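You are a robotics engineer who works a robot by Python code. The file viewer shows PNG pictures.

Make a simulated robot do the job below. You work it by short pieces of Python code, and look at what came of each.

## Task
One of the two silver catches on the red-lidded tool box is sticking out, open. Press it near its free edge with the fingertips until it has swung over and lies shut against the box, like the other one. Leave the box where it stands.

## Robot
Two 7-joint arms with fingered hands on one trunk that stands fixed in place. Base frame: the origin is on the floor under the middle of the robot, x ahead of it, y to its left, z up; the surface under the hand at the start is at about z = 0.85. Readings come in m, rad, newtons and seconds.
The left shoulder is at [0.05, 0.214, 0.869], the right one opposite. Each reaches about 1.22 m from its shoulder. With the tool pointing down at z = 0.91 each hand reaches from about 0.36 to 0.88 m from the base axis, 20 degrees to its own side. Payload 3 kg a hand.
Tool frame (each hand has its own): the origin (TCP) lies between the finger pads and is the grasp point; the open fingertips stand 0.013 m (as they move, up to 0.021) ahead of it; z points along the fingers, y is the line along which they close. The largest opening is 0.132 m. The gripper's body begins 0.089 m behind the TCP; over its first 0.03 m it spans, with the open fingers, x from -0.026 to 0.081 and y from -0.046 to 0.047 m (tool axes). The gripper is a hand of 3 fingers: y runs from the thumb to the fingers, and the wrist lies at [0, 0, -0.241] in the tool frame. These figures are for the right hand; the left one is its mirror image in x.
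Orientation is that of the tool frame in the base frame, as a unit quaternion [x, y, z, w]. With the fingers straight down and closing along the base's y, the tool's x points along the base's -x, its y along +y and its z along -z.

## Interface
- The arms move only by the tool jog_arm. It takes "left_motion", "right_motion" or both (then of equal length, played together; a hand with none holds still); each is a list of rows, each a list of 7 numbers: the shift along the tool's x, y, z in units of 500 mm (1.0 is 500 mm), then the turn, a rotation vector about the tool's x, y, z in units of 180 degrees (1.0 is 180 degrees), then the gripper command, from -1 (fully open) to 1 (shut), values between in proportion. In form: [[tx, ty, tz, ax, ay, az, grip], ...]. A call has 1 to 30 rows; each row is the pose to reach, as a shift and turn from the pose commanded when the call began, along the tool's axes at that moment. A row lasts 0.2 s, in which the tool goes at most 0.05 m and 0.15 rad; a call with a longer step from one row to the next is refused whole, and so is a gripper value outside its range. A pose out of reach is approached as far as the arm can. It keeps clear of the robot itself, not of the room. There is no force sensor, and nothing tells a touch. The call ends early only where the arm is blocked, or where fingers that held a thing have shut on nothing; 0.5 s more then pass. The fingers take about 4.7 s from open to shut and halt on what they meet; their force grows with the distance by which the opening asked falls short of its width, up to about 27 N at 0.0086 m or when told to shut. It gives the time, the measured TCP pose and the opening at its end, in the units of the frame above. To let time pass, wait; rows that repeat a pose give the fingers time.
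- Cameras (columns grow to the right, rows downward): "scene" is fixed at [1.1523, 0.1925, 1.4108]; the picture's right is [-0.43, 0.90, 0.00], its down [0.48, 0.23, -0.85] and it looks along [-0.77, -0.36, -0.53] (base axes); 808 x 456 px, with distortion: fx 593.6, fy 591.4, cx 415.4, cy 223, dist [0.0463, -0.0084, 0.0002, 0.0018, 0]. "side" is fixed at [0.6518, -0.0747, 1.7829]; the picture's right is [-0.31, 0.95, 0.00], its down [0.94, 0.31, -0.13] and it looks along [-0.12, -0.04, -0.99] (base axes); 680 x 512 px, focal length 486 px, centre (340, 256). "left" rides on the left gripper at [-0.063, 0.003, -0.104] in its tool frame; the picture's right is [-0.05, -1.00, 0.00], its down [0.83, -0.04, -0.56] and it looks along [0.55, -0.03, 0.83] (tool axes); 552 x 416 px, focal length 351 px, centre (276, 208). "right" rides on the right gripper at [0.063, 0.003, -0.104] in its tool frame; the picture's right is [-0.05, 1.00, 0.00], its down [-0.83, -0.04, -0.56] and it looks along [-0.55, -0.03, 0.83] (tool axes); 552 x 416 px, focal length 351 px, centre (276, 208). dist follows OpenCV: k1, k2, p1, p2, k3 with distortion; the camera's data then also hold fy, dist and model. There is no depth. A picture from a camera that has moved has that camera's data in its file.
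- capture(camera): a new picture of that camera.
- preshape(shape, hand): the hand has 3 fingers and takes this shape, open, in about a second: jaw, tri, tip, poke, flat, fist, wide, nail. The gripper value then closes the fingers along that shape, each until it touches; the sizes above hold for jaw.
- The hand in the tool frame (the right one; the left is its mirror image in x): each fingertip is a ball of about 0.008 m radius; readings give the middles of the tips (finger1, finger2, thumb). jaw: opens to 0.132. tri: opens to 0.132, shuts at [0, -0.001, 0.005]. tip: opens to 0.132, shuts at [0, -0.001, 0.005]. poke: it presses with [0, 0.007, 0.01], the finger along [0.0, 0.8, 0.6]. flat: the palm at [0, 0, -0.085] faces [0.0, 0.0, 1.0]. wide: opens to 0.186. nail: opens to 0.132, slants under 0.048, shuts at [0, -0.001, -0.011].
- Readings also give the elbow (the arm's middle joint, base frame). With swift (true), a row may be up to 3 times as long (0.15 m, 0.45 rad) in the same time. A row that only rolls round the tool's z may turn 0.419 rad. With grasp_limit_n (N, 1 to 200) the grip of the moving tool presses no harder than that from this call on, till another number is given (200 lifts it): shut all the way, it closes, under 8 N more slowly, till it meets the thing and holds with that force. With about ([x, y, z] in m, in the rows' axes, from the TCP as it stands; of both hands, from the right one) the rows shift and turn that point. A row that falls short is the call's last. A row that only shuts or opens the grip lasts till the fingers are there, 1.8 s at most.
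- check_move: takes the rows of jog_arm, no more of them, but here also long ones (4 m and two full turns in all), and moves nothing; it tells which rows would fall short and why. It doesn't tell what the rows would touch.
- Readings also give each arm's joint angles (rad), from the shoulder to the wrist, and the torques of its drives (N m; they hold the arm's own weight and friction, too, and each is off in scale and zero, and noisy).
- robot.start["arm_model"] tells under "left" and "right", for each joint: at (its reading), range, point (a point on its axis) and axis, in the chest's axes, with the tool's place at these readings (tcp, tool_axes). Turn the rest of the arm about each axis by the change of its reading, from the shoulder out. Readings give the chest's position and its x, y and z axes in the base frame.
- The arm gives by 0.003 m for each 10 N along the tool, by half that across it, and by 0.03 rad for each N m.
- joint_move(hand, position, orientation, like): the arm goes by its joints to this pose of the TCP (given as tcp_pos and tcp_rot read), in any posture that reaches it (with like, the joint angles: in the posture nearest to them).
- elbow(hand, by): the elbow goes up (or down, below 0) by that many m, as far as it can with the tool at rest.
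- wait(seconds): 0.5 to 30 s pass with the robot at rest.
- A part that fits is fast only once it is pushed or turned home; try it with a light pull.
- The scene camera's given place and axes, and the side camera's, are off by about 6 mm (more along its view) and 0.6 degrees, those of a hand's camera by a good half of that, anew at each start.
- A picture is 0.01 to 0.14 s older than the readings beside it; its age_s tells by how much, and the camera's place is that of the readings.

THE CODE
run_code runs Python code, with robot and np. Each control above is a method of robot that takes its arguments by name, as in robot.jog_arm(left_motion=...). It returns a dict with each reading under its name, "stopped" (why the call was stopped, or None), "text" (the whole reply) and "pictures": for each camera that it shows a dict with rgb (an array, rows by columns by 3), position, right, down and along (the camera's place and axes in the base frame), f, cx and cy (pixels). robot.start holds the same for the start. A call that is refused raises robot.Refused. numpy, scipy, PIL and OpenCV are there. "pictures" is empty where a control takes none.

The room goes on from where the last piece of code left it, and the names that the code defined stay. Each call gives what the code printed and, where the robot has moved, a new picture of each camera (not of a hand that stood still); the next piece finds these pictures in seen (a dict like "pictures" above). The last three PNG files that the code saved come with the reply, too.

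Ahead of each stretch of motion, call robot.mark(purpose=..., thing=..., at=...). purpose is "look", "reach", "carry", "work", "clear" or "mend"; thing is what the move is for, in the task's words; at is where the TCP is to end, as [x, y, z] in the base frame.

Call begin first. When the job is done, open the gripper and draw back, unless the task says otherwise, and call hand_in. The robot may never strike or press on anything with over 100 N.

Request:
begin()

```text
The code runs in /workdir/runs/start0.
time_s: 0.0
left_tcp_pos: [0.5208, 0.1132, 1.131]
left_tcp_rot: [0.063, 0.998, 0.0, 0.0]
left_gripper_width: 0.1319
left_shape: jaw
left_fingertips: [[-0.0127, 0.0739, 0.0047], [0.0125, 0.0742, 0.0045], [-0.0002, -0.0753, 0.0036]]
left_joint angles: [-0.059, 0.072, -0.101, 0.323, 0.197, 0.543, 1.559]
left_joint torques: [0.03, -12.38, 1.89, -4.76, 0.06, 0.08, -0.06]
left_elbow: [0.2767, 0.143, 1.4646]
right_tcp_pos: [0.4543, -0.2795, 1.1744]
right_tcp_rot: [0.063, 0.998, -0.001, 0.001]
right_gripper_width: 0.132
right_shape: jaw
right_fingertips: [[0.0122, 0.0743, 0.0047], [-0.0131, 0.0739, 0.0052], [0.0002, -0.0744, 0.0037]]
right_joint angles: [0.124, 0.014, 0.023, 0.349, -0.045, 0.567, -1.576]
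right_joint torques: [-0.84, -9.14, -1.25, -4.45, -0.07, -0.07, 0.1]
right_elbow: [0.2052, -0.2456, 1.4915]
chest position: [-0.0005, 0.0002, 0.9521]
chest axes: [[1.0, 0.0, 0.0], [0.0, 1.0, 0.0], [0.0, 0.0, 1.0]]
at 0 s; pictures: scene, right, left, side
```

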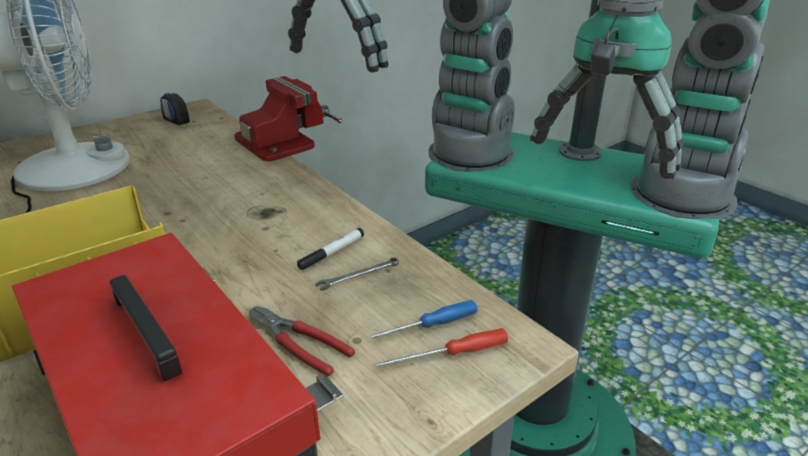

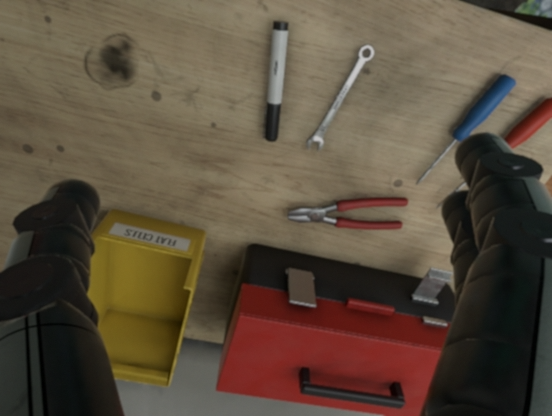

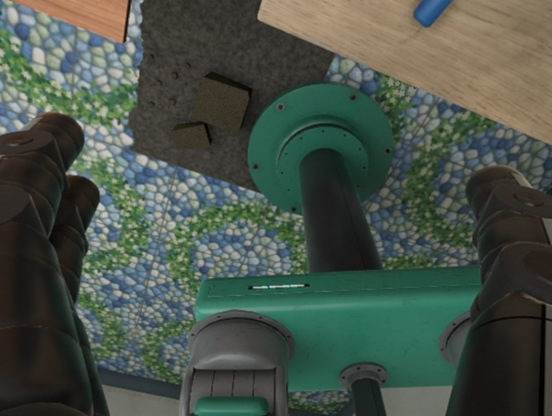

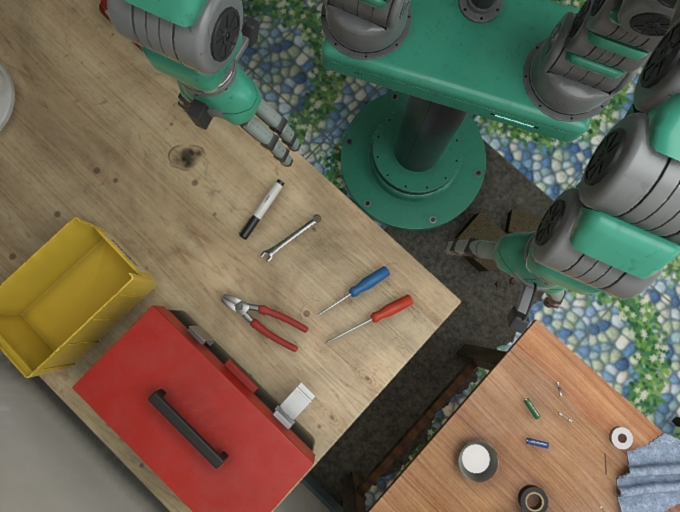

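```python
from PIL import Image
import cv2
P=robot.start['pictures']
for k,v in P.items():
    print(k,{a:b for a,b in v.items() if a!='rgb'})
def crop(pic,box,s,name):
    im=Image.fromarray(pic['rgb']).crop(box)
    im=im.resize((im.width*s,im.height*s),Image.BICUBIC); im.save(name)
crop(P['side'],(170,300,340,480),6,'a.png')
crop(P['scene'],(260,340,380,456),8,'b.png')
crop(P['right'],(260,240,480,360),5,'c.png')
print(robot.start['arm_model'])
print([k for k in robot.start])
```

```text
scene {'position': array([1.1523, 0.1925, 1.4108]), 'right': array([-0.426 ,  0.9047,  0.    ]), 'down': array([ 0.4798,  0.2259, -0.8478]), 'along': array([-0.767 , -0.3611, -0.5303]), 'f': 593.6, 'cx': 415.4, 'cy': 223.0, 'fy': 591.4, 'dist': array([ 0.0463, -0.0084,  0.0002,  0.0018,  0.    ]), 'model': 'radial', 'age_s': 0.074}
right {'position': array([ 0.3926, -0.2674,  1.2779]), 'right': array([ 1.768e-01,  9.843e-01, -9.000e-04]), 'down': array([ 0.8182, -0.1465,  0.5559]), 'along': array([ 0.547 , -0.0989, -0.8313]), 'f': 350.6, 'cx': 276.0, 'cy': 208.0, 'age_s': 0.043}
left {'position': array([0.5839, 0.1092, 1.234 ]), 'right': array([-7.370e-02, -9.972e-01, -2.000e-04]), 'down': array([-0.8298,  0.0611,  0.5546]), 'along': array([-0.5531,  0.0411, -0.832 ]), 'f': 350.6, 'cx': 276.0, 'cy': 208.0, 'age_s': 0.025}
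side {'position': array([ 0.6518, -0.0747,  1.7829]), 'right': array([-0.3078,  0.9514,  0.    ]), 'down': array([ 0.9434,  0.3052, -0.1301]), 'along': array([-0.1238, -0.0401, -0.9915]), 'f': 486.2, 'cx': 340.0, 'cy': 256.0, 'age_s': 0.065}
{'left': {'at': [-0.05899, 0.07103, -0.10088, 0.32323, 0.19775, 0.54332, 1.55858], 'range': [[-2.46091, 2.46091], [-0.41888, 0.64577], [-0.62832, 0.62832], [-0.29671, 0.64577], [-2.86234, 2.86234], [-0.68068, 0.68068], [-3.00197, 3.00197]], 'point': [[0.05, 0.2138, -0.085], [0.0661, 0.2128, 0.1506], [0.0975, 0.2033, 0.2983], [0.2754, 0.1424, 0.5106], [0.3505, 0.1338, 0.5151], [0.521, 0.1142, 0.4188], [0.521, 0.1142, 0.3588]], 'axis': [[0.0, 0.0, 1.0], [0.1771, 2.9948, 0.0], [-1.9514, 0.1154, 0.4226], [0.4005, 3.9019, 0.784], [-0.9918, 0.1137, -0.0591], [0.3417, 2.9805, -0.0002], [-0.0002, 0.0001, 1.0]], 'slides': [False, False, False, False, False, False, False], 'tcp': [0.521, 0.1142, 0.1775], 'tool_axes': [[-0.992, 0.126, -0.0002], [0.126, 0.992, -0.0001], [0.0002, -0.0001, -1.0]]}, 'right': {'at': [0.12409, 0.01414, 0.02251, 0.34907, -0.0452, 0.56758, -1.57656], 'range': [[-2.46091, 2.46091], [-0.41888, 0.64577], [-0.62832, 0.62832], [-0.29671, 0.64577], [-2.86234, 2.86234], [-0.68068, 0.68068], [-3.00197, 3.00197]], 'point': [[0.05, -0.2137, -0.085], [0.0532, -0.2141, 0.1515], [0.0594, -0.2166, 0.3028], [0.2073, -0.2461, 0.5393], [0.2817, -0.256, 0.5493], [0.4545, -0.2789, 0.462], [0.4545, -0.2789, 0.402]], 'axis': [[0.0, 0.0, -1.0], [0.3715, 2.9769, 0.0], [1.9828, -0.2474, -0.0852], [0.5024, 3.9643, 0.1796], [0.9827, -0.1305, 0.1315], [0.3949, 2.9739, 0.0004], [0.0001, 0.0001, -1.0]], 'slides': [False, False, False, False, False, False, False], 'tcp': [0.4545, -0.2789, 0.2207], 'tool_axes': [[-0.992, 0.1259, -0.0001], [0.1259, 0.992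, 0.0001], [0.0001, 0.0001, -1.0]]}}
['stopped', 'text', 'time_s', 'left_tcp_pos', 'left_tcp_rot', 'left_gripper_width', 'left_shape', 'left_fingertips', 'left_joint angles', 'left_joint torques', 'left_elbow', 'right_tcp_pos', 'right_tcp_rot', 'right_gripper_width', 'right_shape', 'right_fingertips', 'right_joint angles', 'right_joint torques', 'right_elbow', 'chest position', 'chest axes', 'pictures', 'arm_model']
at 0 s; pictures: a.png, b.png, c.png
```

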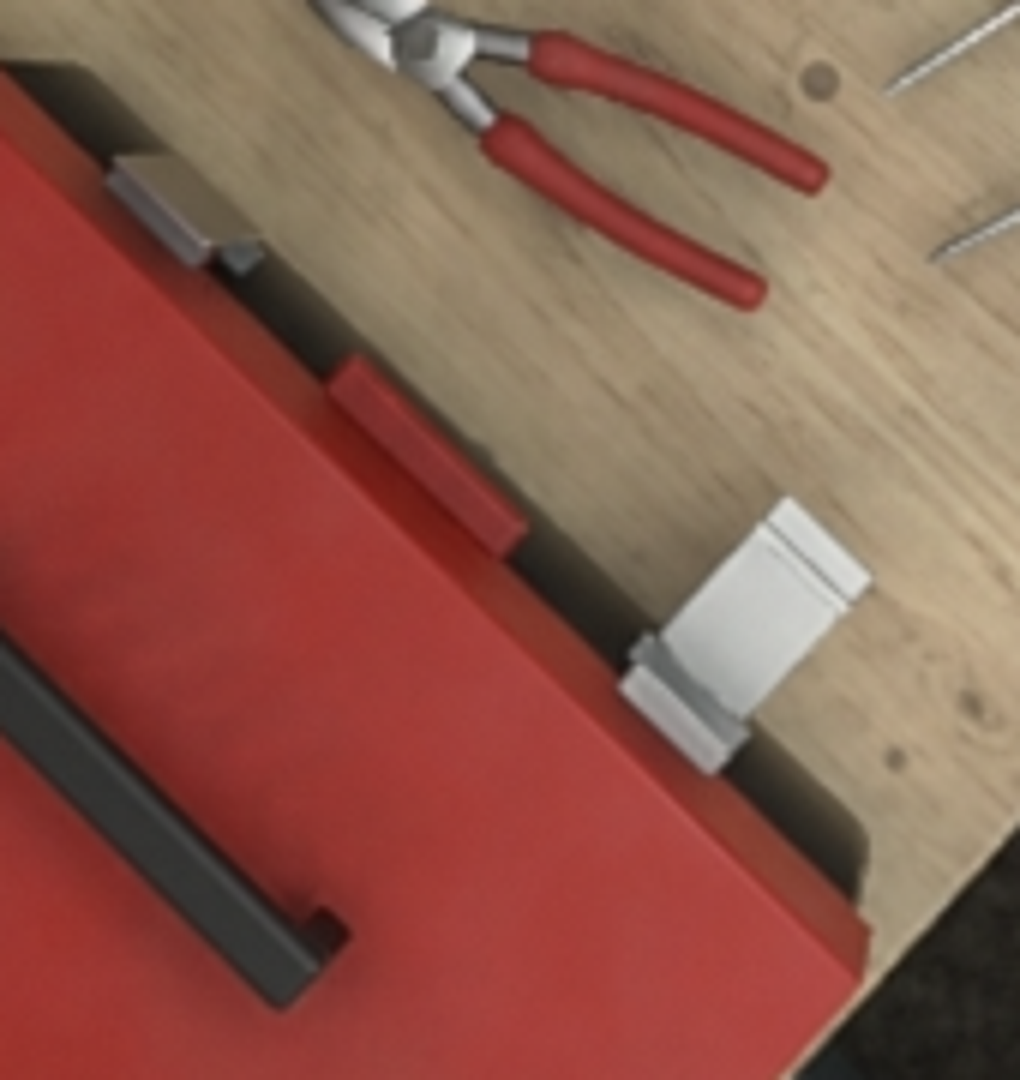

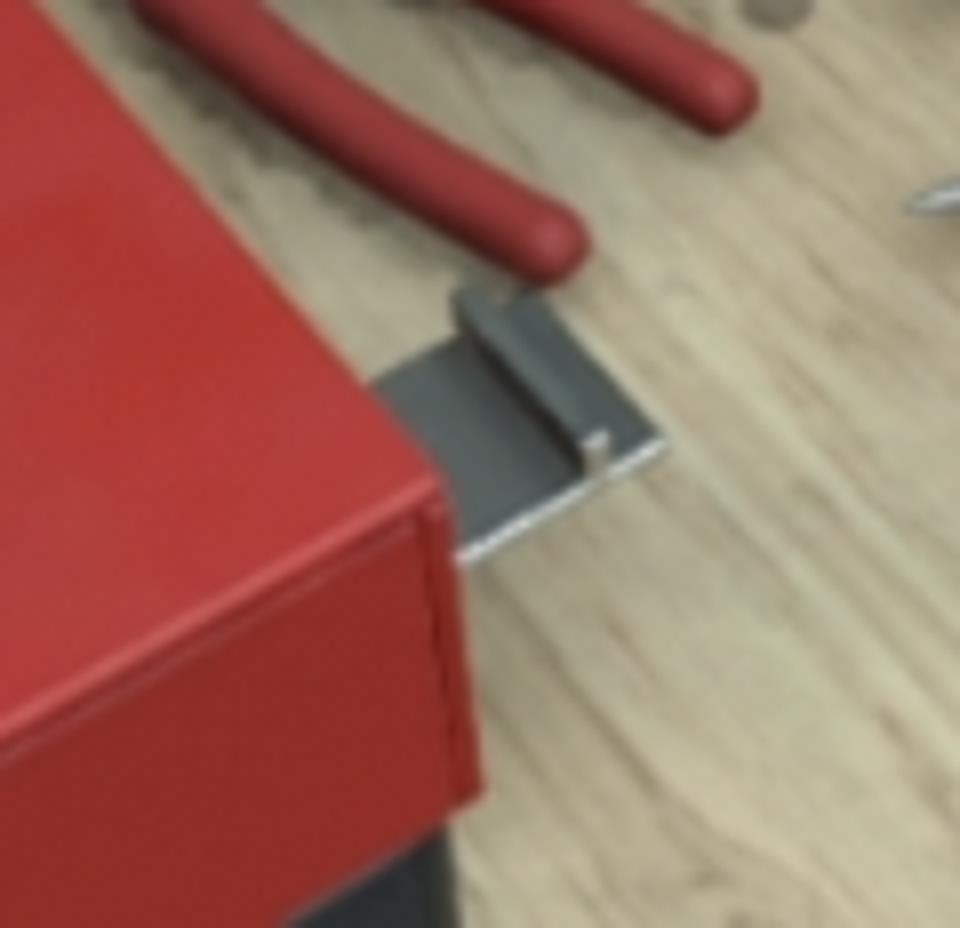

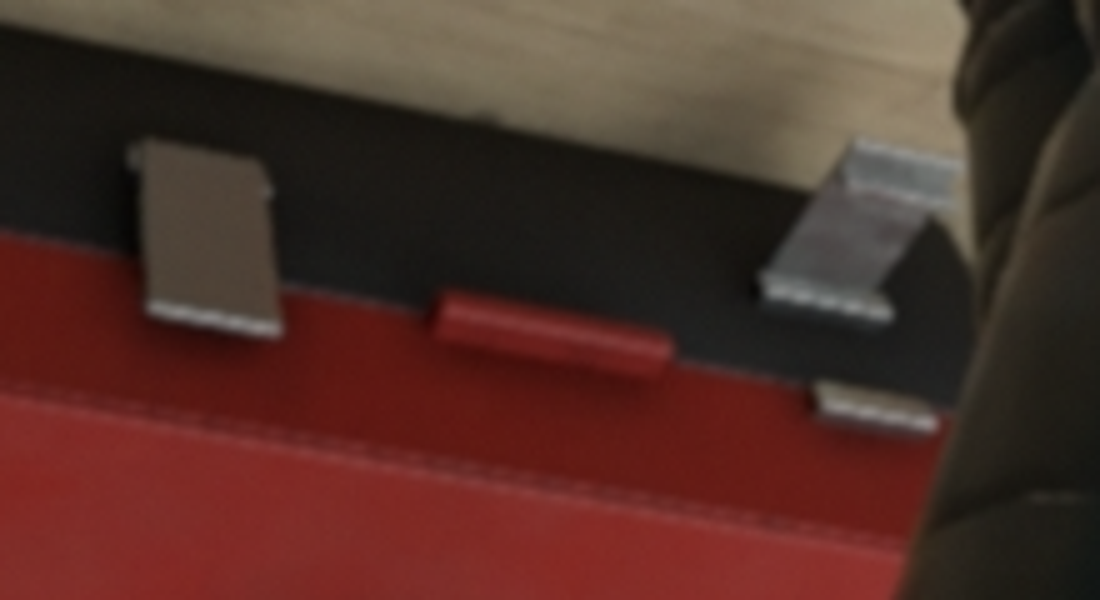

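```python
from scipy.spatial.transform import Rotation as Rot
from scipy.optimize import least_squares
np.set_printoptions(precision=4,suppress=True)
def camR(c): return np.array([c['right'],c['down'],c['along']])
def ray(c,u,v):
    K=np.array([[c['f'],0,c['cx']],[0,c.get('fy',c['f']),c['cy']],[0,0,1]])
    d=np.array(c.get('dist',np.zeros(5)),float)
    x=cv2.undistortPoints(np.array([[[u,v]]],float),K,d)[0,0]
    r=camR(c).T@np.array([x[0],x[1],1]); return np.array(c['position']),r/np.linalg.norm(r)
def proj(c,X):
    X=np.atleast_2d(X); q=(X-c['position'])@camR(c).T
    K=np.array([[c['f'],0,c['cx']],[0,c.get('fy',c['f']),c['cy']],[0,0,1]])
    d=np.array(c.get('dist',np.zeros(5)),float)
    return cv2.projectPoints(q.astype(float),np.zeros(3),np.zeros(3),K,d)[0][:,0]
def tri(obs):
    A=np.zeros((3,3));b=np.zeros(3)
    for c,u,v in obs:
        o,r=ray(c,u,v);M=np.eye(3)-np.outer(r,r);A+=M;b+=M@o
    X=np.linalg.solve(A,b)
    return X,[np.round(proj(c,X)[0]-[u,v],1) for c,u,v in obs]
def onz(c,u,v,z):
    o,r=ray(c,u,v);return o+r*(z-o[2])/r[2]
S=lambda x,y:(P['side'],170+x/6-.5,300+y/6-.5)
C=lambda x,y:(P['scene'],260+x/8-.5,340+y/8-.5)
Rr=lambda x,y:(P['right'],260+x/5-.5,240+y/5-.5)
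print('freeA',tri([S(788,497),C(535,292),Rr(853,143)]))
print('freeA',tri([S(788,497),C(535,292)]))
print('freeB',tri([S(873,580),C(667,440)]))
print('lid corner',tri([S(862,975),C(440,480)]))
print('hingeA',tri([S(648,637),Rr(762,285)]))
print('hingeB',tri([S(748,733),Rr(890,310)]))
print('keeperA',tri([S(625,680),Rr(820,403)]))
print('keeperB',tri([S(717,767),Rr(937,423)]))
print('shut topA',tri([S(113,165),Rr(148,307)]))
print('shut topB',tri([S(212,248),Rr(281,330)]))
print('shut botA',tri([S(170,155),Rr(145,143)]))
print('shut botB',tri([S(258,238),Rr(262,162)]))
print('knot',tri([S(820,80),C(775,5),(P['right'],397.5,183)]))
print('plier end',tri([S(755,292),C(555,243),(P['right'],399,226)]))
crop(P['side'],(60,200,480,512),3,'a.png')
crop(P['scene'],(0,200,600,456),2,'b.png')
crop(P['right'],(180,0,552,416),3,'c.png')
```

```text
freeA (array([ 0.772 , -0.1065,  0.9116]), [array([ 0.7, -2.2]), array([-8.2,  1.8]), array([ 5.5, -1.2])])
freeA (array([ 0.7723, -0.1016,  0.9168]), [array([ 3.1, -0.8]), array([-5.,  0.])])
freeB (array([ 0.7872, -0.0711,  0.9168]), [array([ 2.9, -0.7]), array([-4.9,  0.1])])
lid corner (array([ 0.8673, -0.0438,  1.0045]), [array([ 2.7, -0.8]), array([-5. ,  0.1])])
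hingeA (array([ 0.8271, -0.1349,  0.9113]), [array([-1.5,  0.2]), array([ 1.6, -0.9])])
hingeB (array([ 0.8428, -0.0979,  0.9137]), [array([-1. ,  0.2]), array([ 1.1, -0.6])])
keeperA (array([ 0.831 , -0.1331,  0.9528]), [array([-0.7,  0.1]), array([ 0.7, -0.4])])
keeperB (array([ 0.8445, -0.1009,  0.954 ]), [array([-0.2,  0. ]), array([ 0.3, -0.2])])
shut topA (array([ 0.7407, -0.3117,  0.9683]), [array([-0.8, -0.1]), array([ 1. , -0.5])])
shut topB (array([ 0.7536, -0.2783,  0.9696]), [array([-1.3, -0.1]), array([ 1.4, -0.7])])
shut botA (array([ 0.7388, -0.3119,  0.9106]), [array([ 0.1, -0. ]), array([-0.,  0.])])
shut botB (array([ 0.7539, -0.2797,  0.9085]), [array([-0.2, -0. ]), array([ 0.2, -0.1])])
knot (array([ 0.6566, -0.1384,  0.8557]), [array([ 1.1, -1.1]), array([-7. ,  0.8]), array([ 4.9, -2.3])])
plier end (array([ 0.7247, -0.1373,  0.8648]), [array([ 0.5, -1.2]), array([-7.4,  0.8]), array([ 5.1, -2.3])])
at 0 s; pictures: a.png, b.png, c.png
```

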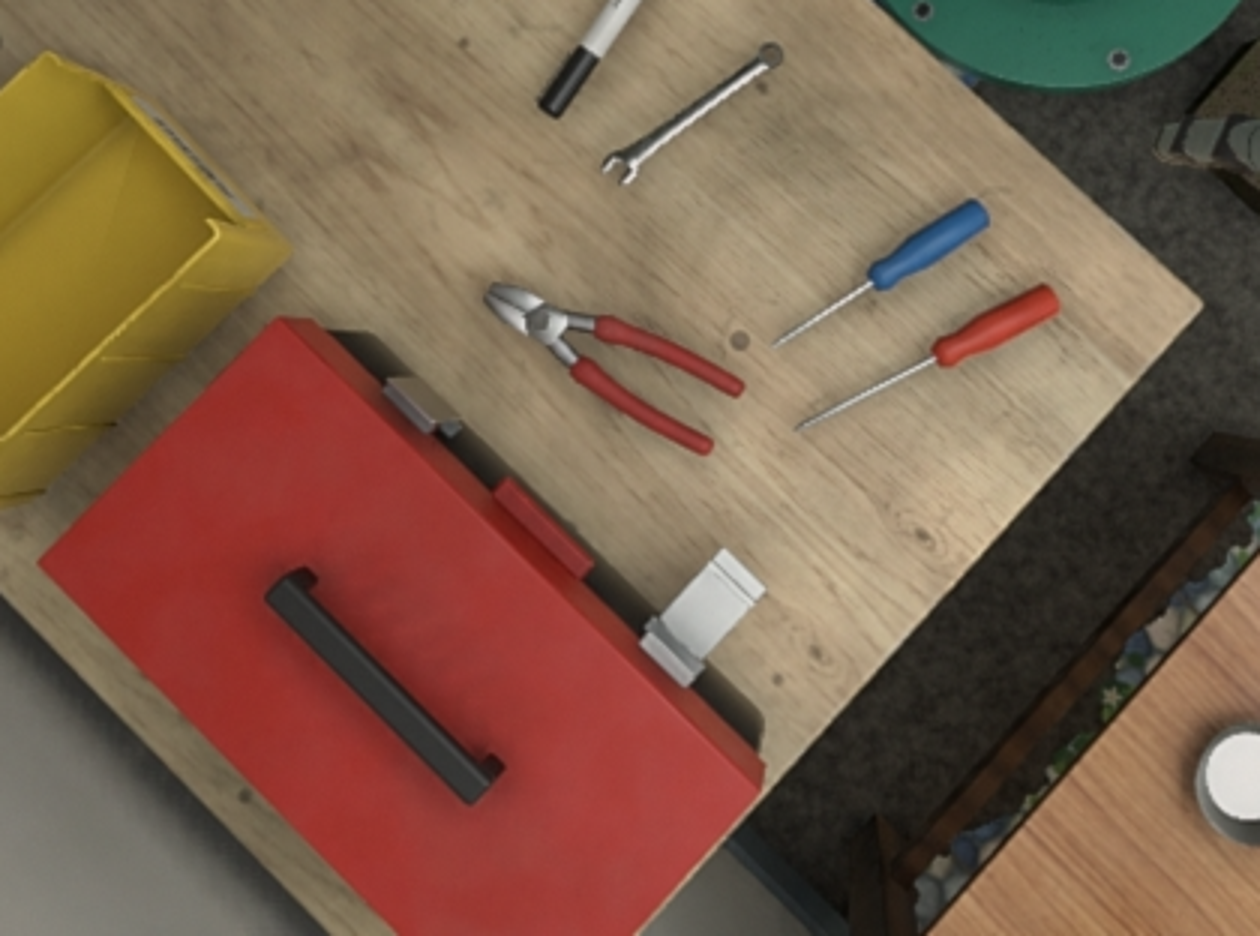

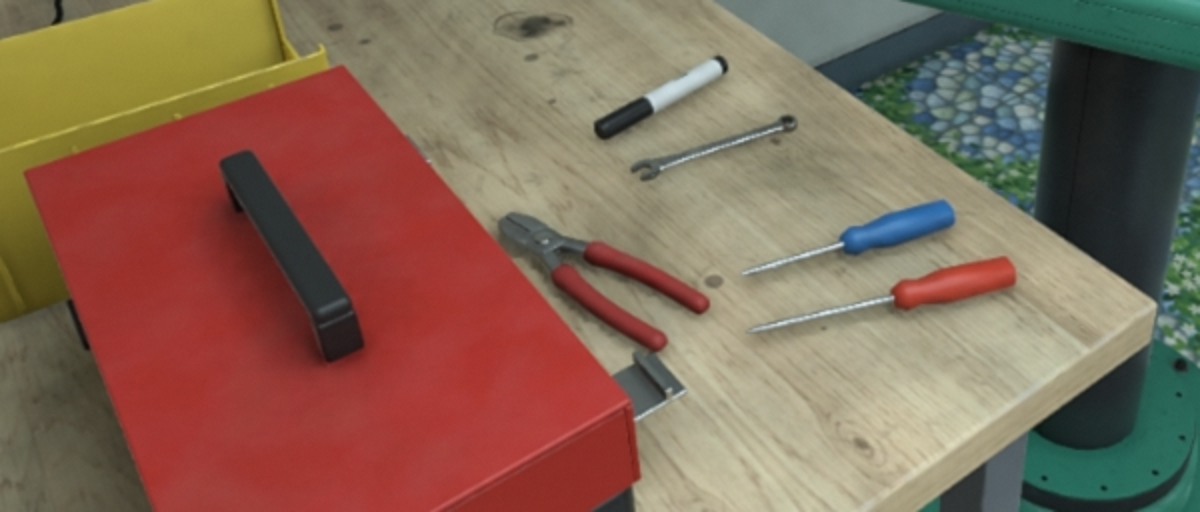

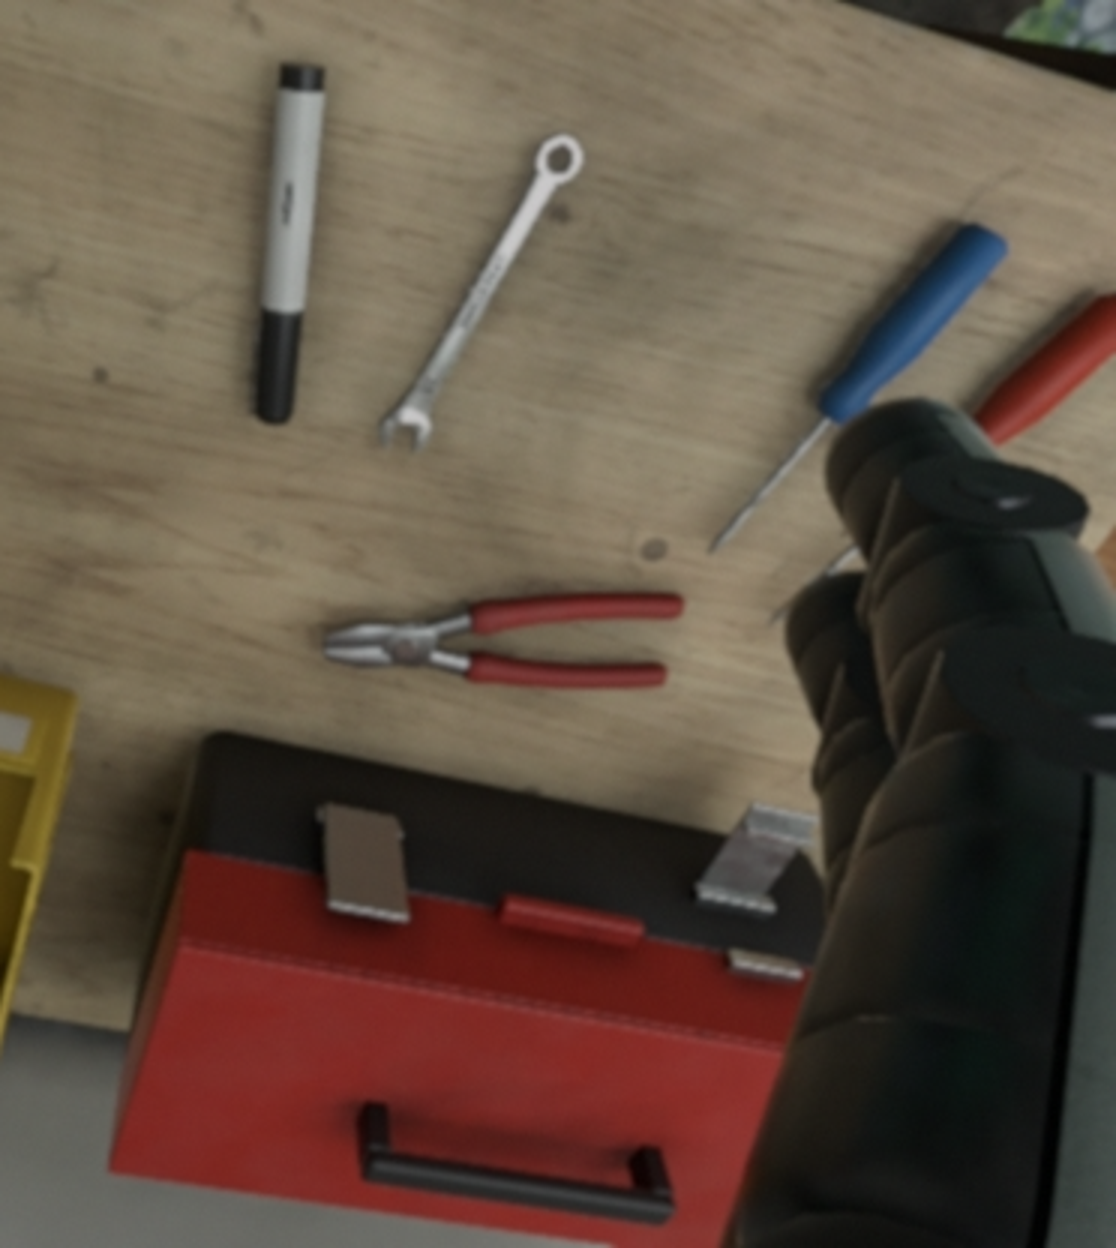

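```python
st=robot.start
def tips(r,h):
    R=Rot.from_quat(r[h+'_tcp_rot']); return R.apply(np.array(r[h+'_fingertips']))+r[h+'_tcp_pos']
from PIL import ImageDraw
def ov(pic,box,s,name,pts=[],lines=[],cam=None):
    cam=cam or pic
    im=Image.fromarray(pic['rgb']).crop(box)
    im=im.resize((im.width*s,im.height*s),Image.BICUBIC); d=ImageDraw.Draw(im)
    f=lambda X:[tuple(p) for p in (proj(cam,np.array(X))+.5-np.array(box[:2]))*s]
    if len(pts):
        for p in f(pts): d.ellipse([p[0]-3,p[1]-3,p[0]+3,p[1]+3],outline=(0,255,255))
    for l in lines: d.line(f(l),fill=(0,255,0))
    im.save(name)
T=np.vstack([tips(st,'left'),tips(st,'right')]);print(T)
print(proj(P['scene'],T));print(proj(P['side'],T))
ov(P['scene'],(270,0,420,90),7,'a.png',T)
ov(P['scene'],(510,0,710,200),5,'b.png',T)
ov(P['side'],(160,70,590,340),3,'c.png',T)
```

```text
[[ 0.5427  0.1849  1.1263]
 [ 0.5177  0.1884  1.1265]
 [ 0.5115  0.0385  1.1274]
 [ 0.4515 -0.2043  1.1695]
 [ 0.4766 -0.2078  1.1691]
 [ 0.4448 -0.3533  1.1708]]
[[659.4117 172.0939]
 [665.6745 162.8679]
 [529.5722 136.2481]
 [370.9797  60.6347]
 [359.5178  65.7166]
 [283.1456  45.1776]]
[[548.555  301.8807]
 [555.8092 285.0216]
 [450.6625 246.8222]
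 [293.0426 142.7342]
 [284.3541 159.5712]
 [187.9276 104.3789]]
at 0 s; pictures: a.png, b.png, c.png
```

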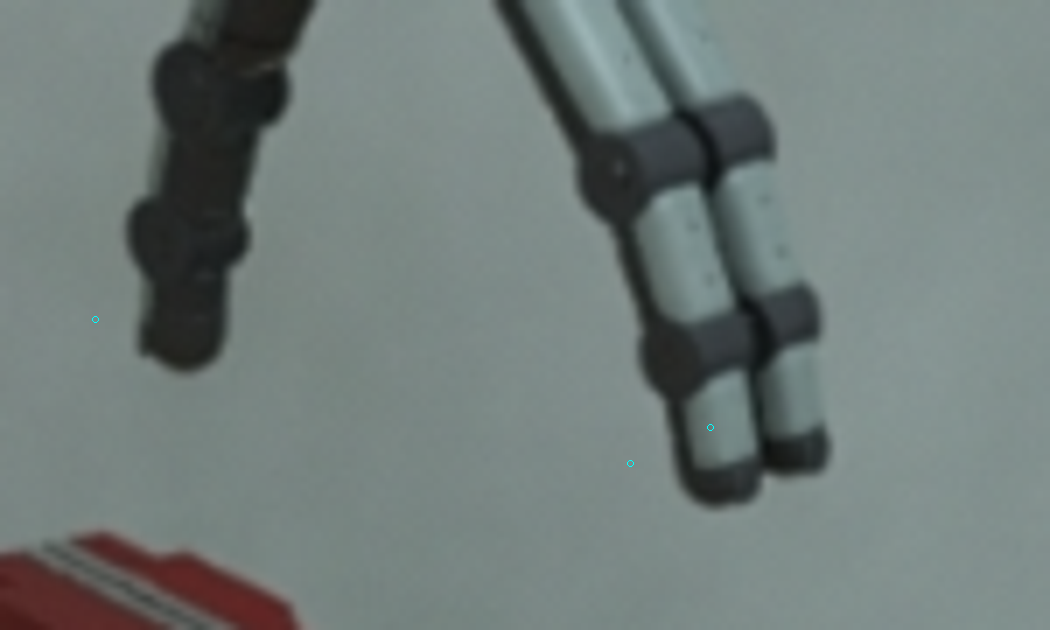

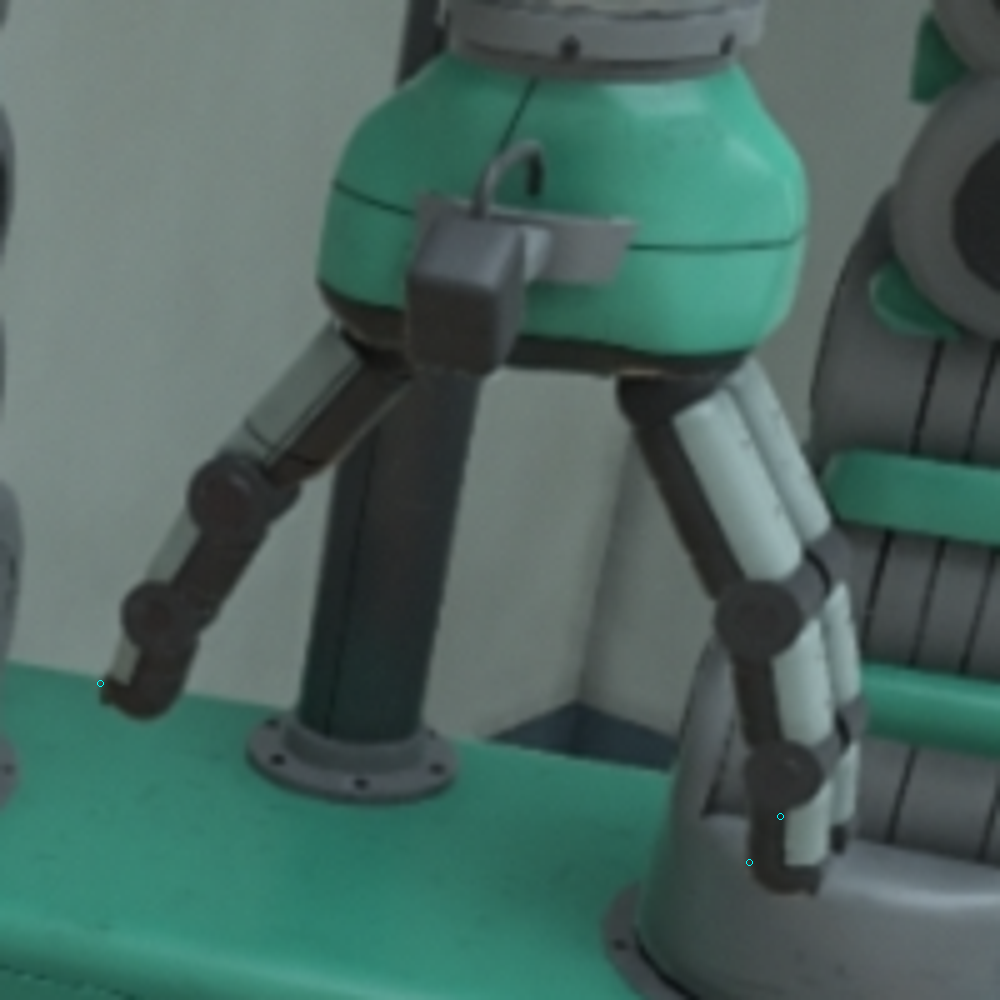

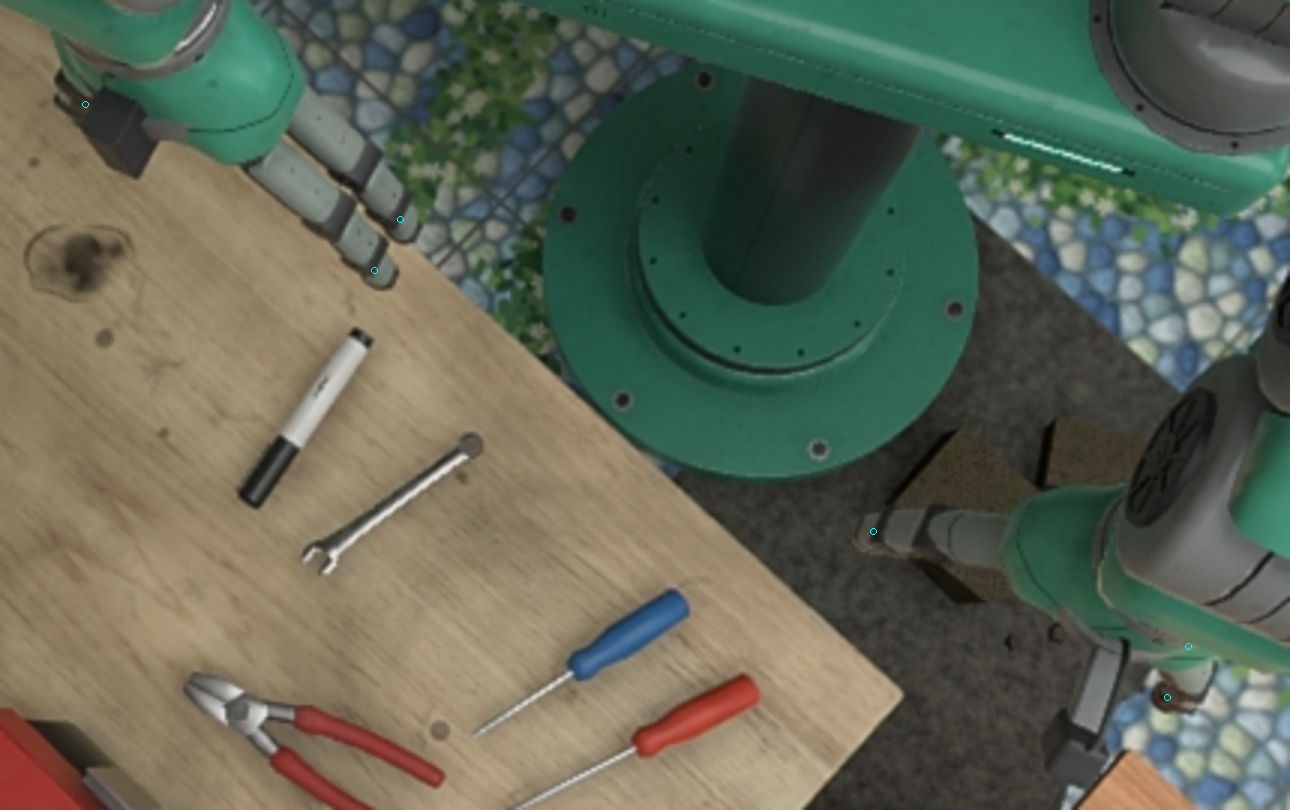

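```python
s3=lambda x,y:('side',60+x/3-.5,200+y/3-.5)
c2=lambda x,y:('scene',x/2-.5,200+y/2-.5)
r3=lambda x,y:('right',180+x/3-.5,y/3-.5)
s6=lambda x,y:('side',170+x/6-.5,300+y/6-.5)
c8=lambda x,y:('scene',260+x/8-.5,340+y/8-.5)
r5=lambda x,y:('right',260+x/5-.5,240+y/5-.5)
OBS={
'knot':[s3(740,341),c2(714,281),r3(654,549)],
'ring':[s3(770,55),c2(788,123),r3(559,158)],
'knot1':[s3(762,87),c2(776,141),r3(560,213)],
'knot2':[s3(463,43),c2(552,101),r3(100,375)],
'bluetip':[s3(775,346),c2(744,274),r3(712,551)],
'redtip':[s3(795,430),c2(749,331),r3(772,623)],
'lidFR':[s3(279,319),c2(343,65),r3(181,942)],
'lidBR':[s3(40,563),c2(26,172),r3(110,1170)],
'lidFL':[s6(862,975),c8(440,480)],
'tcorner':[s3(1203,304),c2(1156,304)],
'freeA':[s6(788,497),c8(535,292),r5(853,143)],
'freeB':[s6(873,580),c8(667,440)],
'hingeA':[s6(648,637),r5(762,285)],
'hingeB':[s6(748,733),r5(890,310)],
'keepA':[s6(625,680),r5(820,403)],
'keepB':[s6(717,767),r5(937,423)],
'stA':[s6(113,165),r5(148,307)],
'stB':[s6(212,248),r5(281,330)],
'sbA':[s6(170,155),r5(145,143)],
'sbB':[s6(258,238),r5(262,162)],
'plier':[s6(755,292),c8(555,243),r3(657,675)],
}
KN=[(T[5],('scene',270+185/7-.5,333/7-.5)),(T[4],('scene',270+717/7-.5,470/7-.5)),(T[3],('scene',270+792/7-.5,438/7-.5)),
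(T[2],('scene',510+145/5-.5,685/5-.5)),(T[0],('scene',510+785/5-.5,860/5-.5)),
(T[0],('side',160+1168/3-.5,70+697/3-.5)),(T[4],('side',160+376/3-.5,70+270/3-.5)),(T[3],('side',160+400/3-.5,70+222/3-.5)),(T[2],('side',160+875/3-.5,70+535/3-.5))]
CAM={k:P[k] for k in ['side','scene','right']}
def adj(c,p):
    R=Rot.from_rotvec(p[3:]); d=dict(c); M=camR(c)
    d['position']=c['position']+M.T@p[:3]
    M2=R.as_matrix()@M
    d['right'],d['down'],d['along']=M2
    return d
GROUP={'side':0,'scene':1,'right':2}
def BA():
    names=list(OBS)
    X0=np.array([tri([(CAM[c],u,v) for c,u,v in OBS[n]])[0] for n in names])
    sig=np.array([[.004,.004,.008,.007,.007,.007]]*2+[[.0025,.0025,.004,.004,.004,.004]])
    def f(x):
        p=x[:18].reshape(3,6);X=x[18:].reshape(-1,3)
        cs={k:adj(CAM[k],p[GROUP[k]]) for k in CAM}
        r=list((p/sig).ravel())
        for n,Xi in zip(names,X):
            for c,u,v in OBS[n]: r+=list((proj(cs[c],Xi)[0]-[u,v])/0.6)
        for Xi,(c,u,v) in KN: r+=list((proj(cs[c],Xi)[0]-[u,v])/1.0)
        zs=[X[names.index(n)][2] for n in ['knot','knot1','knot2','tcorner']]
        r+=list((np.array(zs)-np.mean(zs))/0.001)
        return np.array(r)
    s=least_squares(f,np.r_[np.zeros(18),X0.ravel()],loss='soft_l1',x_scale=0.01)
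    p=s.x[:18].reshape(3,6);X=dict(zip(names,s.x[18:].reshape(-1,3)))
    cs={k:adj(CAM[k],p[GROUP[k]]) for k in CAM}
    print(p,s.cost)
    for n in names: print(n,X[n],[np.round(proj(cs[c],X[n])[0]-[u,v],1).tolist() for c,u,v in OBS[n]])
    for Xi,(c,u,v) in KN: print(c,np.round(proj(cs[c],Xi)[0]-[u,v],1))
    return p,X,cs
pp,X,cs=BA()
crop(P['side'],(100,0,320,180),5,'a.png')
crop(P['side'],(430,150,680,350),4,'b.png')
crop(P['scene'],(400,0,808,260),3,'c.png')
```

```text
[[ 0.0006 -0.0022 -0.0013  0.0025  0.0018 -0.0021]
 [-0.0037  0.0041 -0.0121 -0.0027  0.0117  0.0067]
 [ 0.0008  0.0002 -0.0065 -0.0005 -0.0004  0.001 ]] 16.913205052313366
knot [ 0.6602 -0.141   0.8524] [[0.0, -0.1], [0.0, 0.1], [-0.0, -0.0]]
ring [ 0.4795 -0.1796  0.8564] [[0.2, 0.0], [-0.1, -0.0], [-0.0, -0.0]]
knot1 [ 0.5006 -0.1791  0.8523] [[-0.1, -0.0], [0.0, 0.1], [0.0, -0.0]]
knot2 [ 0.5325 -0.3739  0.8522] [[-0.1, -0.0], [-0.1, 0.0], [0.1, -0.1]]
bluetip [ 0.6572 -0.1187  0.8657] [[-0.3, 0.3], [0.1, -0.1], [0.1, -0.2]]
redtip [ 0.702  -0.0896  0.8668] [[0.3, 0.2], [0.0, -0.1], [-0.2, -0.0]]
lidFR [ 0.7227 -0.3708  0.9983] [[-0.3, -0.6], [0.3, 0.5], [0.1, 0.4]]
lidBR [ 0.8814 -0.4447  0.9989] [[-0.3, 0.0], [0.1, 0.0], [0.1, -0.0]]
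lidFL [ 0.8727 -0.0487  0.9976] [[-0.2, 0.1], [0.1, 0.0]]
tcorner [0.5486 0.1322 0.8517] [[-0.2, 0.3], [0.2, -0.3]]
freeA [ 0.7769 -0.1081  0.9095] [[-0.1, -0.1], [-0.5, 0.0], [0.7, -0.3]]
freeB [ 0.7917 -0.0765  0.9096] [[0.2, -0.0], [-0.1, -0.0]]
hingeA [ 0.8264 -0.1345  0.9151] [[-0.5, 0.0], [0.3, -0.2]]
hingeB [ 0.8419 -0.0973  0.9178] [[0.2, -0.0], [-0.2, 0.1]]
keepA [ 0.8301 -0.1323  0.9569] [[0.6, -0.0], [-0.4, 0.2]]
keepB [ 0.8434 -0.0995  0.9581] [[1.5, -0.1], [-0.5, 0.3]]
stA [ 0.7404 -0.3116  0.9714] [[-0.2, -0.0], [0.2, -0.1]]
stB [ 0.7533 -0.2781  0.973 ] [[-0.7, -0.1], [0.4, -0.2]]
sbA [ 0.7385 -0.3113  0.9128] [[1.0, 0.1], [-0.5, 0.2]]
sbB [ 0.7537 -0.2791  0.911 ] [[0.8, 0.1], [-0.5, 0.2]]
plier [ 0.7286 -0.1401  0.8601] [[-0.5, 0.1], [-0.1, -0.0], [0.4, -0.3]]
scene [ 0.2 -0.8]
scene [-0.7 -0. ]
scene [-0.2 -0.4]
scene [0.1 0. ]
scene [0.4 0.7]
side [-0.1 -0.1]
side [-0.2  0.8]
side [ 0.5 -0.1]
side [-0.3 -0.9]
at 0 s; pictures: a.png, b.png, c.png
```

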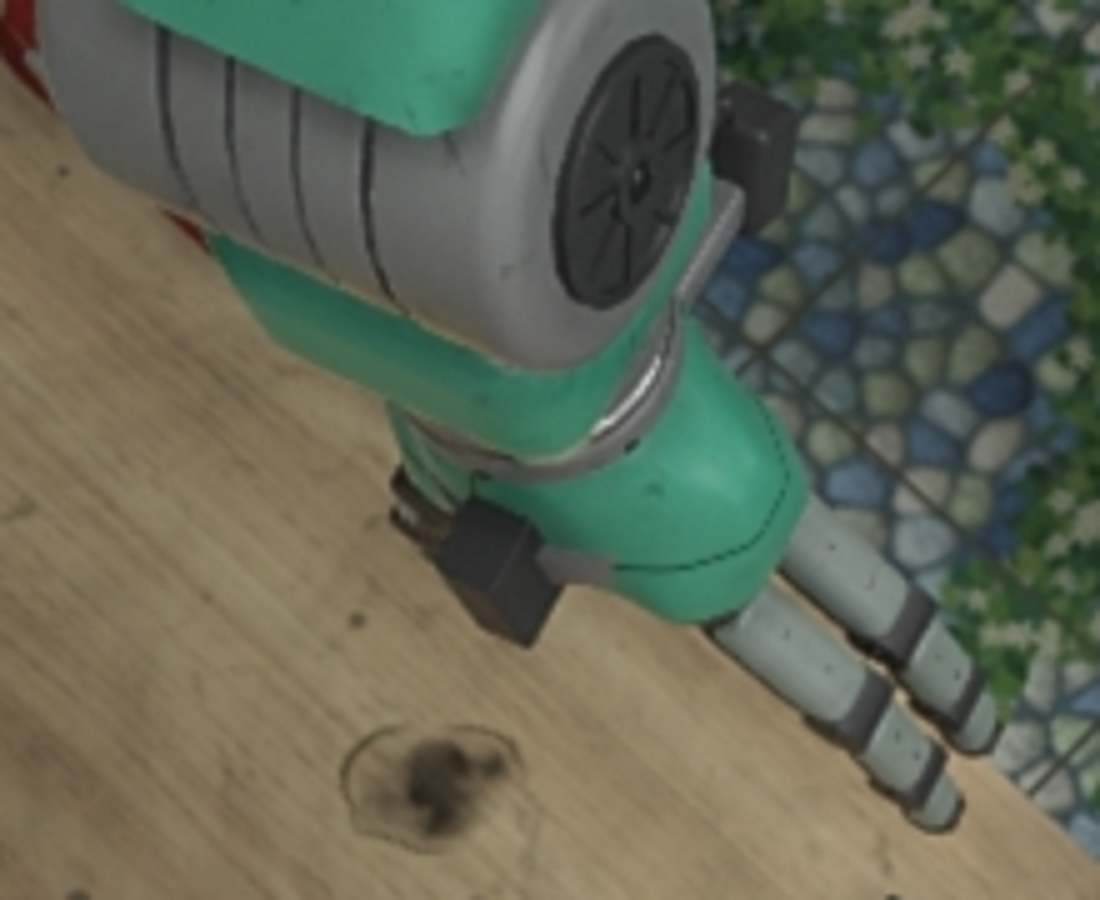

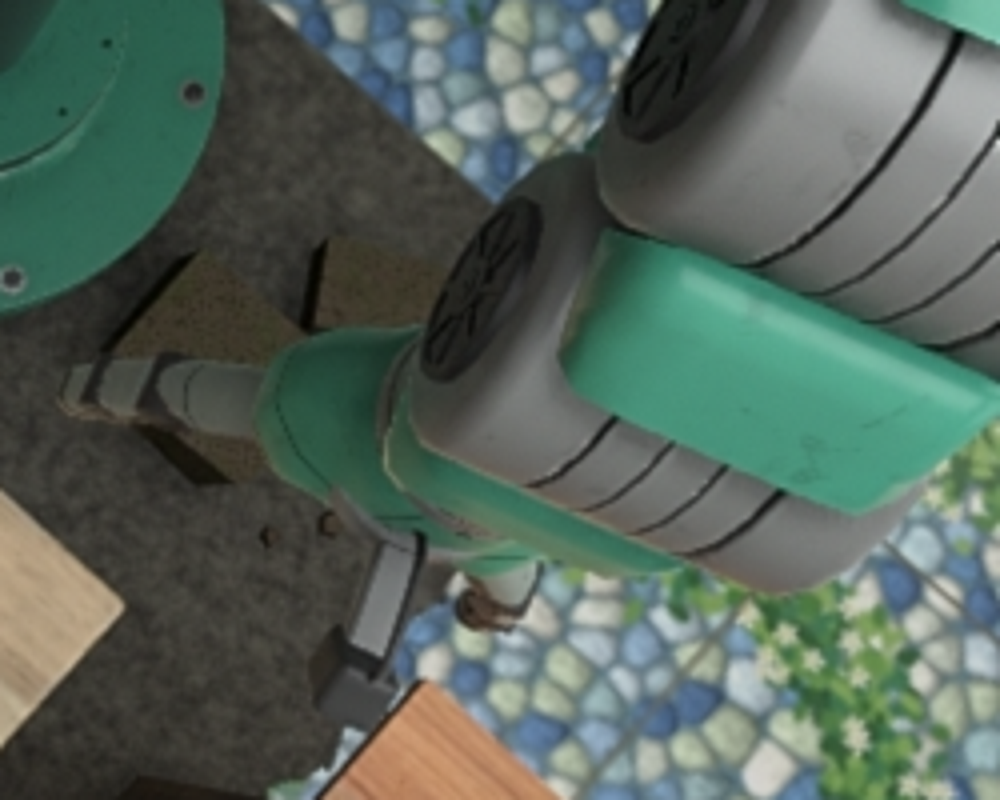

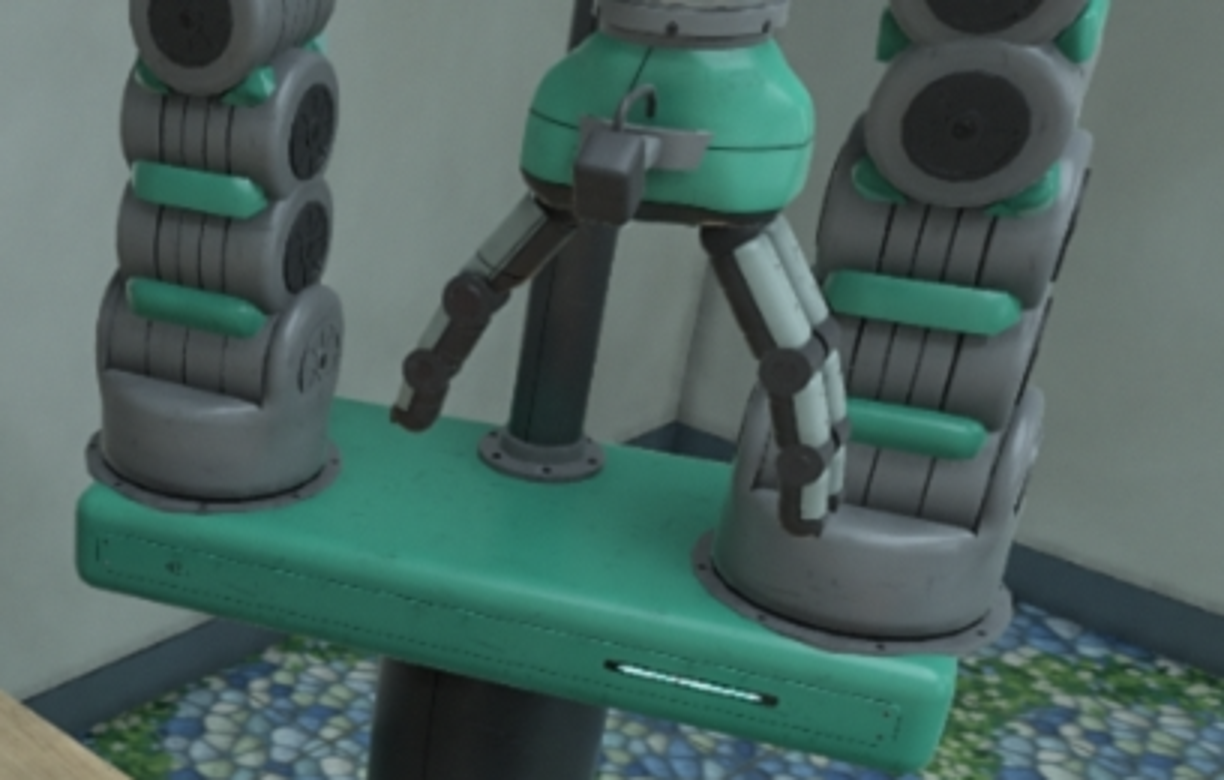

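```python
tv=X['lidFL']-X['lidFR'];tv[2]=0;tv/=np.linalg.norm(tv)
nv=np.array([tv[1],-tv[0],0]);zv=np.array([0,0,1.])
fc=(X['freeA']+X['freeB'])/2
O=nv*(X['lidFL']@nv)+tv*(fc@tv)
B=lambda s,t,z:O+s*nv+t*tv+z*zv
iB=lambda p:np.array([(np.array(p)-O)@nv,(np.array(p)-O)@tv,np.array(p)@zv]).T
for n in X: print(n,iB(X[n]))
def Rtool(dip):
    a=np.radians(dip); z=nv*np.cos(a)-zv*np.sin(a); y=tv; x=np.cross(y,z)
    return Rot.from_matrix(np.array([x,y,z]).T)
Rw=Rtool(30)
f1=np.array([-0.012,0.008,0.005])
cmd=[np.array(st['left_tcp_pos']),Rot.from_quat(st['left_tcp_rot'])]
def rows(poses,grips):
    p0,R0=cmd
    return [list(R0.inv().apply(p-p0)/.5)+list((R0.inv()*R).as_rotvec()/np.pi)+[float(g)] for (p,R),g in zip(poses,grips)]
pre=B(-0.092,0,0.915)-Rw.apply(f1)
N=22
u=np.arange(1,N+1)/N; w=u*u*(3-2*u)
p0,R0=cmd
c1=pre-nv*0.06+zv*0.07
rv=(R0.inv()*Rw).as_rotvec()
poses1=[((1-a)**2*p0+2*a*(1-a)*c1+a*a*pre,R0*Rot.from_rotvec(rv*a)) for a in w]
g1=np.clip(-1+2*np.arange(1,N+1)/(N-4),-1,1)
print(pre,Rw.as_quat(),np.linalg.norm(rv))
print(robot.check_move(left_motion=rows(poses1,g1))['text'])
more=[(pre,Rw)]+[(B(s,0,z)-Rw.apply(f1),Rw) for s,z in [(-0.056,0.889),(-0.05,0.94),(-0.018,0.96),(-0.12,1.05)]]
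print(robot.check_move(left_motion=rows(more,[1]*5))['text'])
for p,R in poses1[::3]: print(iB(p),iB(p+R.apply([0,0,-0.241])))
```

```text
knot [-0.1537 -0.0966  0.8524]
ring [-0.3011 -0.2079  0.8564]
knot1 [-0.2823 -0.1985  0.8523]
knot2 [-0.1711 -0.3616  0.8522]
bluetip [-0.1658 -0.0776  0.8657]
redtip [-0.1375 -0.0324  0.8668]
lidFR [ 0.     -0.2785  0.9983]
lidBR [ 0.1751 -0.2784  0.9989]
lidFL [0.     0.0768 0.9976]
tcorner [-0.3702  0.1039  0.8517]
freeA [-0.0618 -0.0175  0.9095]
freeB [-0.0617  0.0175  0.9096]
hingeA [-0.0058 -0.0205  0.9151]
hingeB [-0.0074  0.0198  0.9178]
keepA [-0.0034 -0.0169  0.9569]
keepB [-0.0051  0.0184  0.9581]
stA [-0.009  -0.2173  0.9714]
stB [-0.0114 -0.1816  0.973 ]
sbA [-0.0107 -0.2179  0.9128]
sbB [-0.0106 -0.1823  0.911 ]
plier [-0.092  -0.0669  0.8601]
[ 0.7442 -0.0824  0.9071] [ 0.1873  0.8455 -0.1081  0.4882] 1.0879977309595485
every row is in reach
left fingertips at the last pose, as now bent (base frame): [[0.785, -0.019, 0.915], [0.774, -0.014, 0.895], [0.716, -0.151, 0.905]]
every row is in reach
left fingertips at the last pose, as now bent (base frame): [[0.76, -0.007, 1.05], [0.749, -0.002, 1.03], [0.69, -0.139, 1.04]]
[-0.3847  0.074   1.1292] [-0.3862  0.0737  1.3701]
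[-0.3494  0.0611  1.1048] [-0.3712  0.058   1.3448]
[-0.2891  0.04    1.0622] [-0.3487  0.0328  1.2956]
[-0.2237  0.0188  1.0137] [-0.3289  0.0089  1.2303]
[-0.1682  0.0031  0.9694] [-0.3168 -0.0062  1.1589]
[-0.1297 -0.0052  0.9355] [-0.3118 -0.0112  1.0932]
[-0.1088 -0.0078  0.9144] [-0.3109 -0.0097  1.0458]
[-0.1023 -0.008   0.9071] [-0.311  -0.008   1.0276]
at 0 s; pictures: scene, side
```

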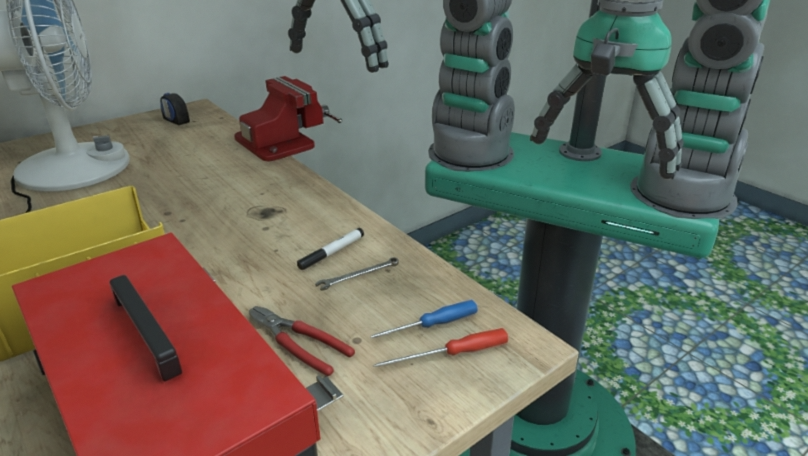

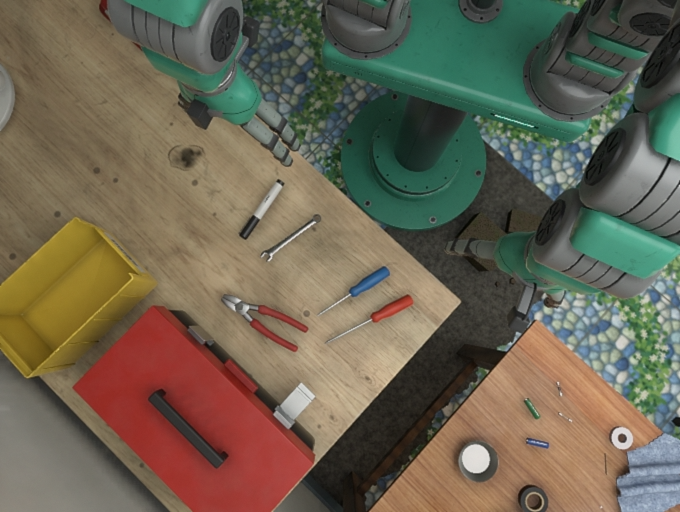

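```python
def go(poses,grips,**k):
    global r
    r=robot.jog_arm(left_motion=rows(poses,grips),**k)
    if r['stopped'] is None: cmd[:]=list(poses[-1])
    print('stopped',r['stopped'],'t',r['time_s'],'w',r['left_gripper_width'])
    print('tcp err',np.array(r['left_tcp_pos'])-poses[-1][0],(poses[-1][1].inv()*Rot.from_quat(r['left_tcp_rot'])).as_rotvec())
    print('tips',r['left_fingertips']);print(iB(tips(r,'left')));print(r['left_joint angles'],r['left_joint torques'])
    return r
robot.mark(purpose='reach',thing='open silver catch on the tool box',at=pre.tolist())
r1=go(poses1,g1)
```

```text
stopped None t 4.9 w 0.0
tcp err [-0.0004  0.0006  0.0007] [0.0051 0.0021 0.0006]
tips [[-0.0127, 0.0029, 0.0045], [0.0122, 0.0039, 0.0035], [0.0002, -0.0021, 0.0023]]
[[-0.0926 -0.0047  0.9165]
 [-0.106  -0.0037  0.8955]
 [-0.101  -0.0097  0.9065]]
[-0.466, 0.202, 0.185, 0.518, -0.017, -0.195, 1.232] [0.03, -16.34, -1.48, -3.39, -0.25, -0.67, -0.07]
at 5 s; pictures: scene, left, side
```

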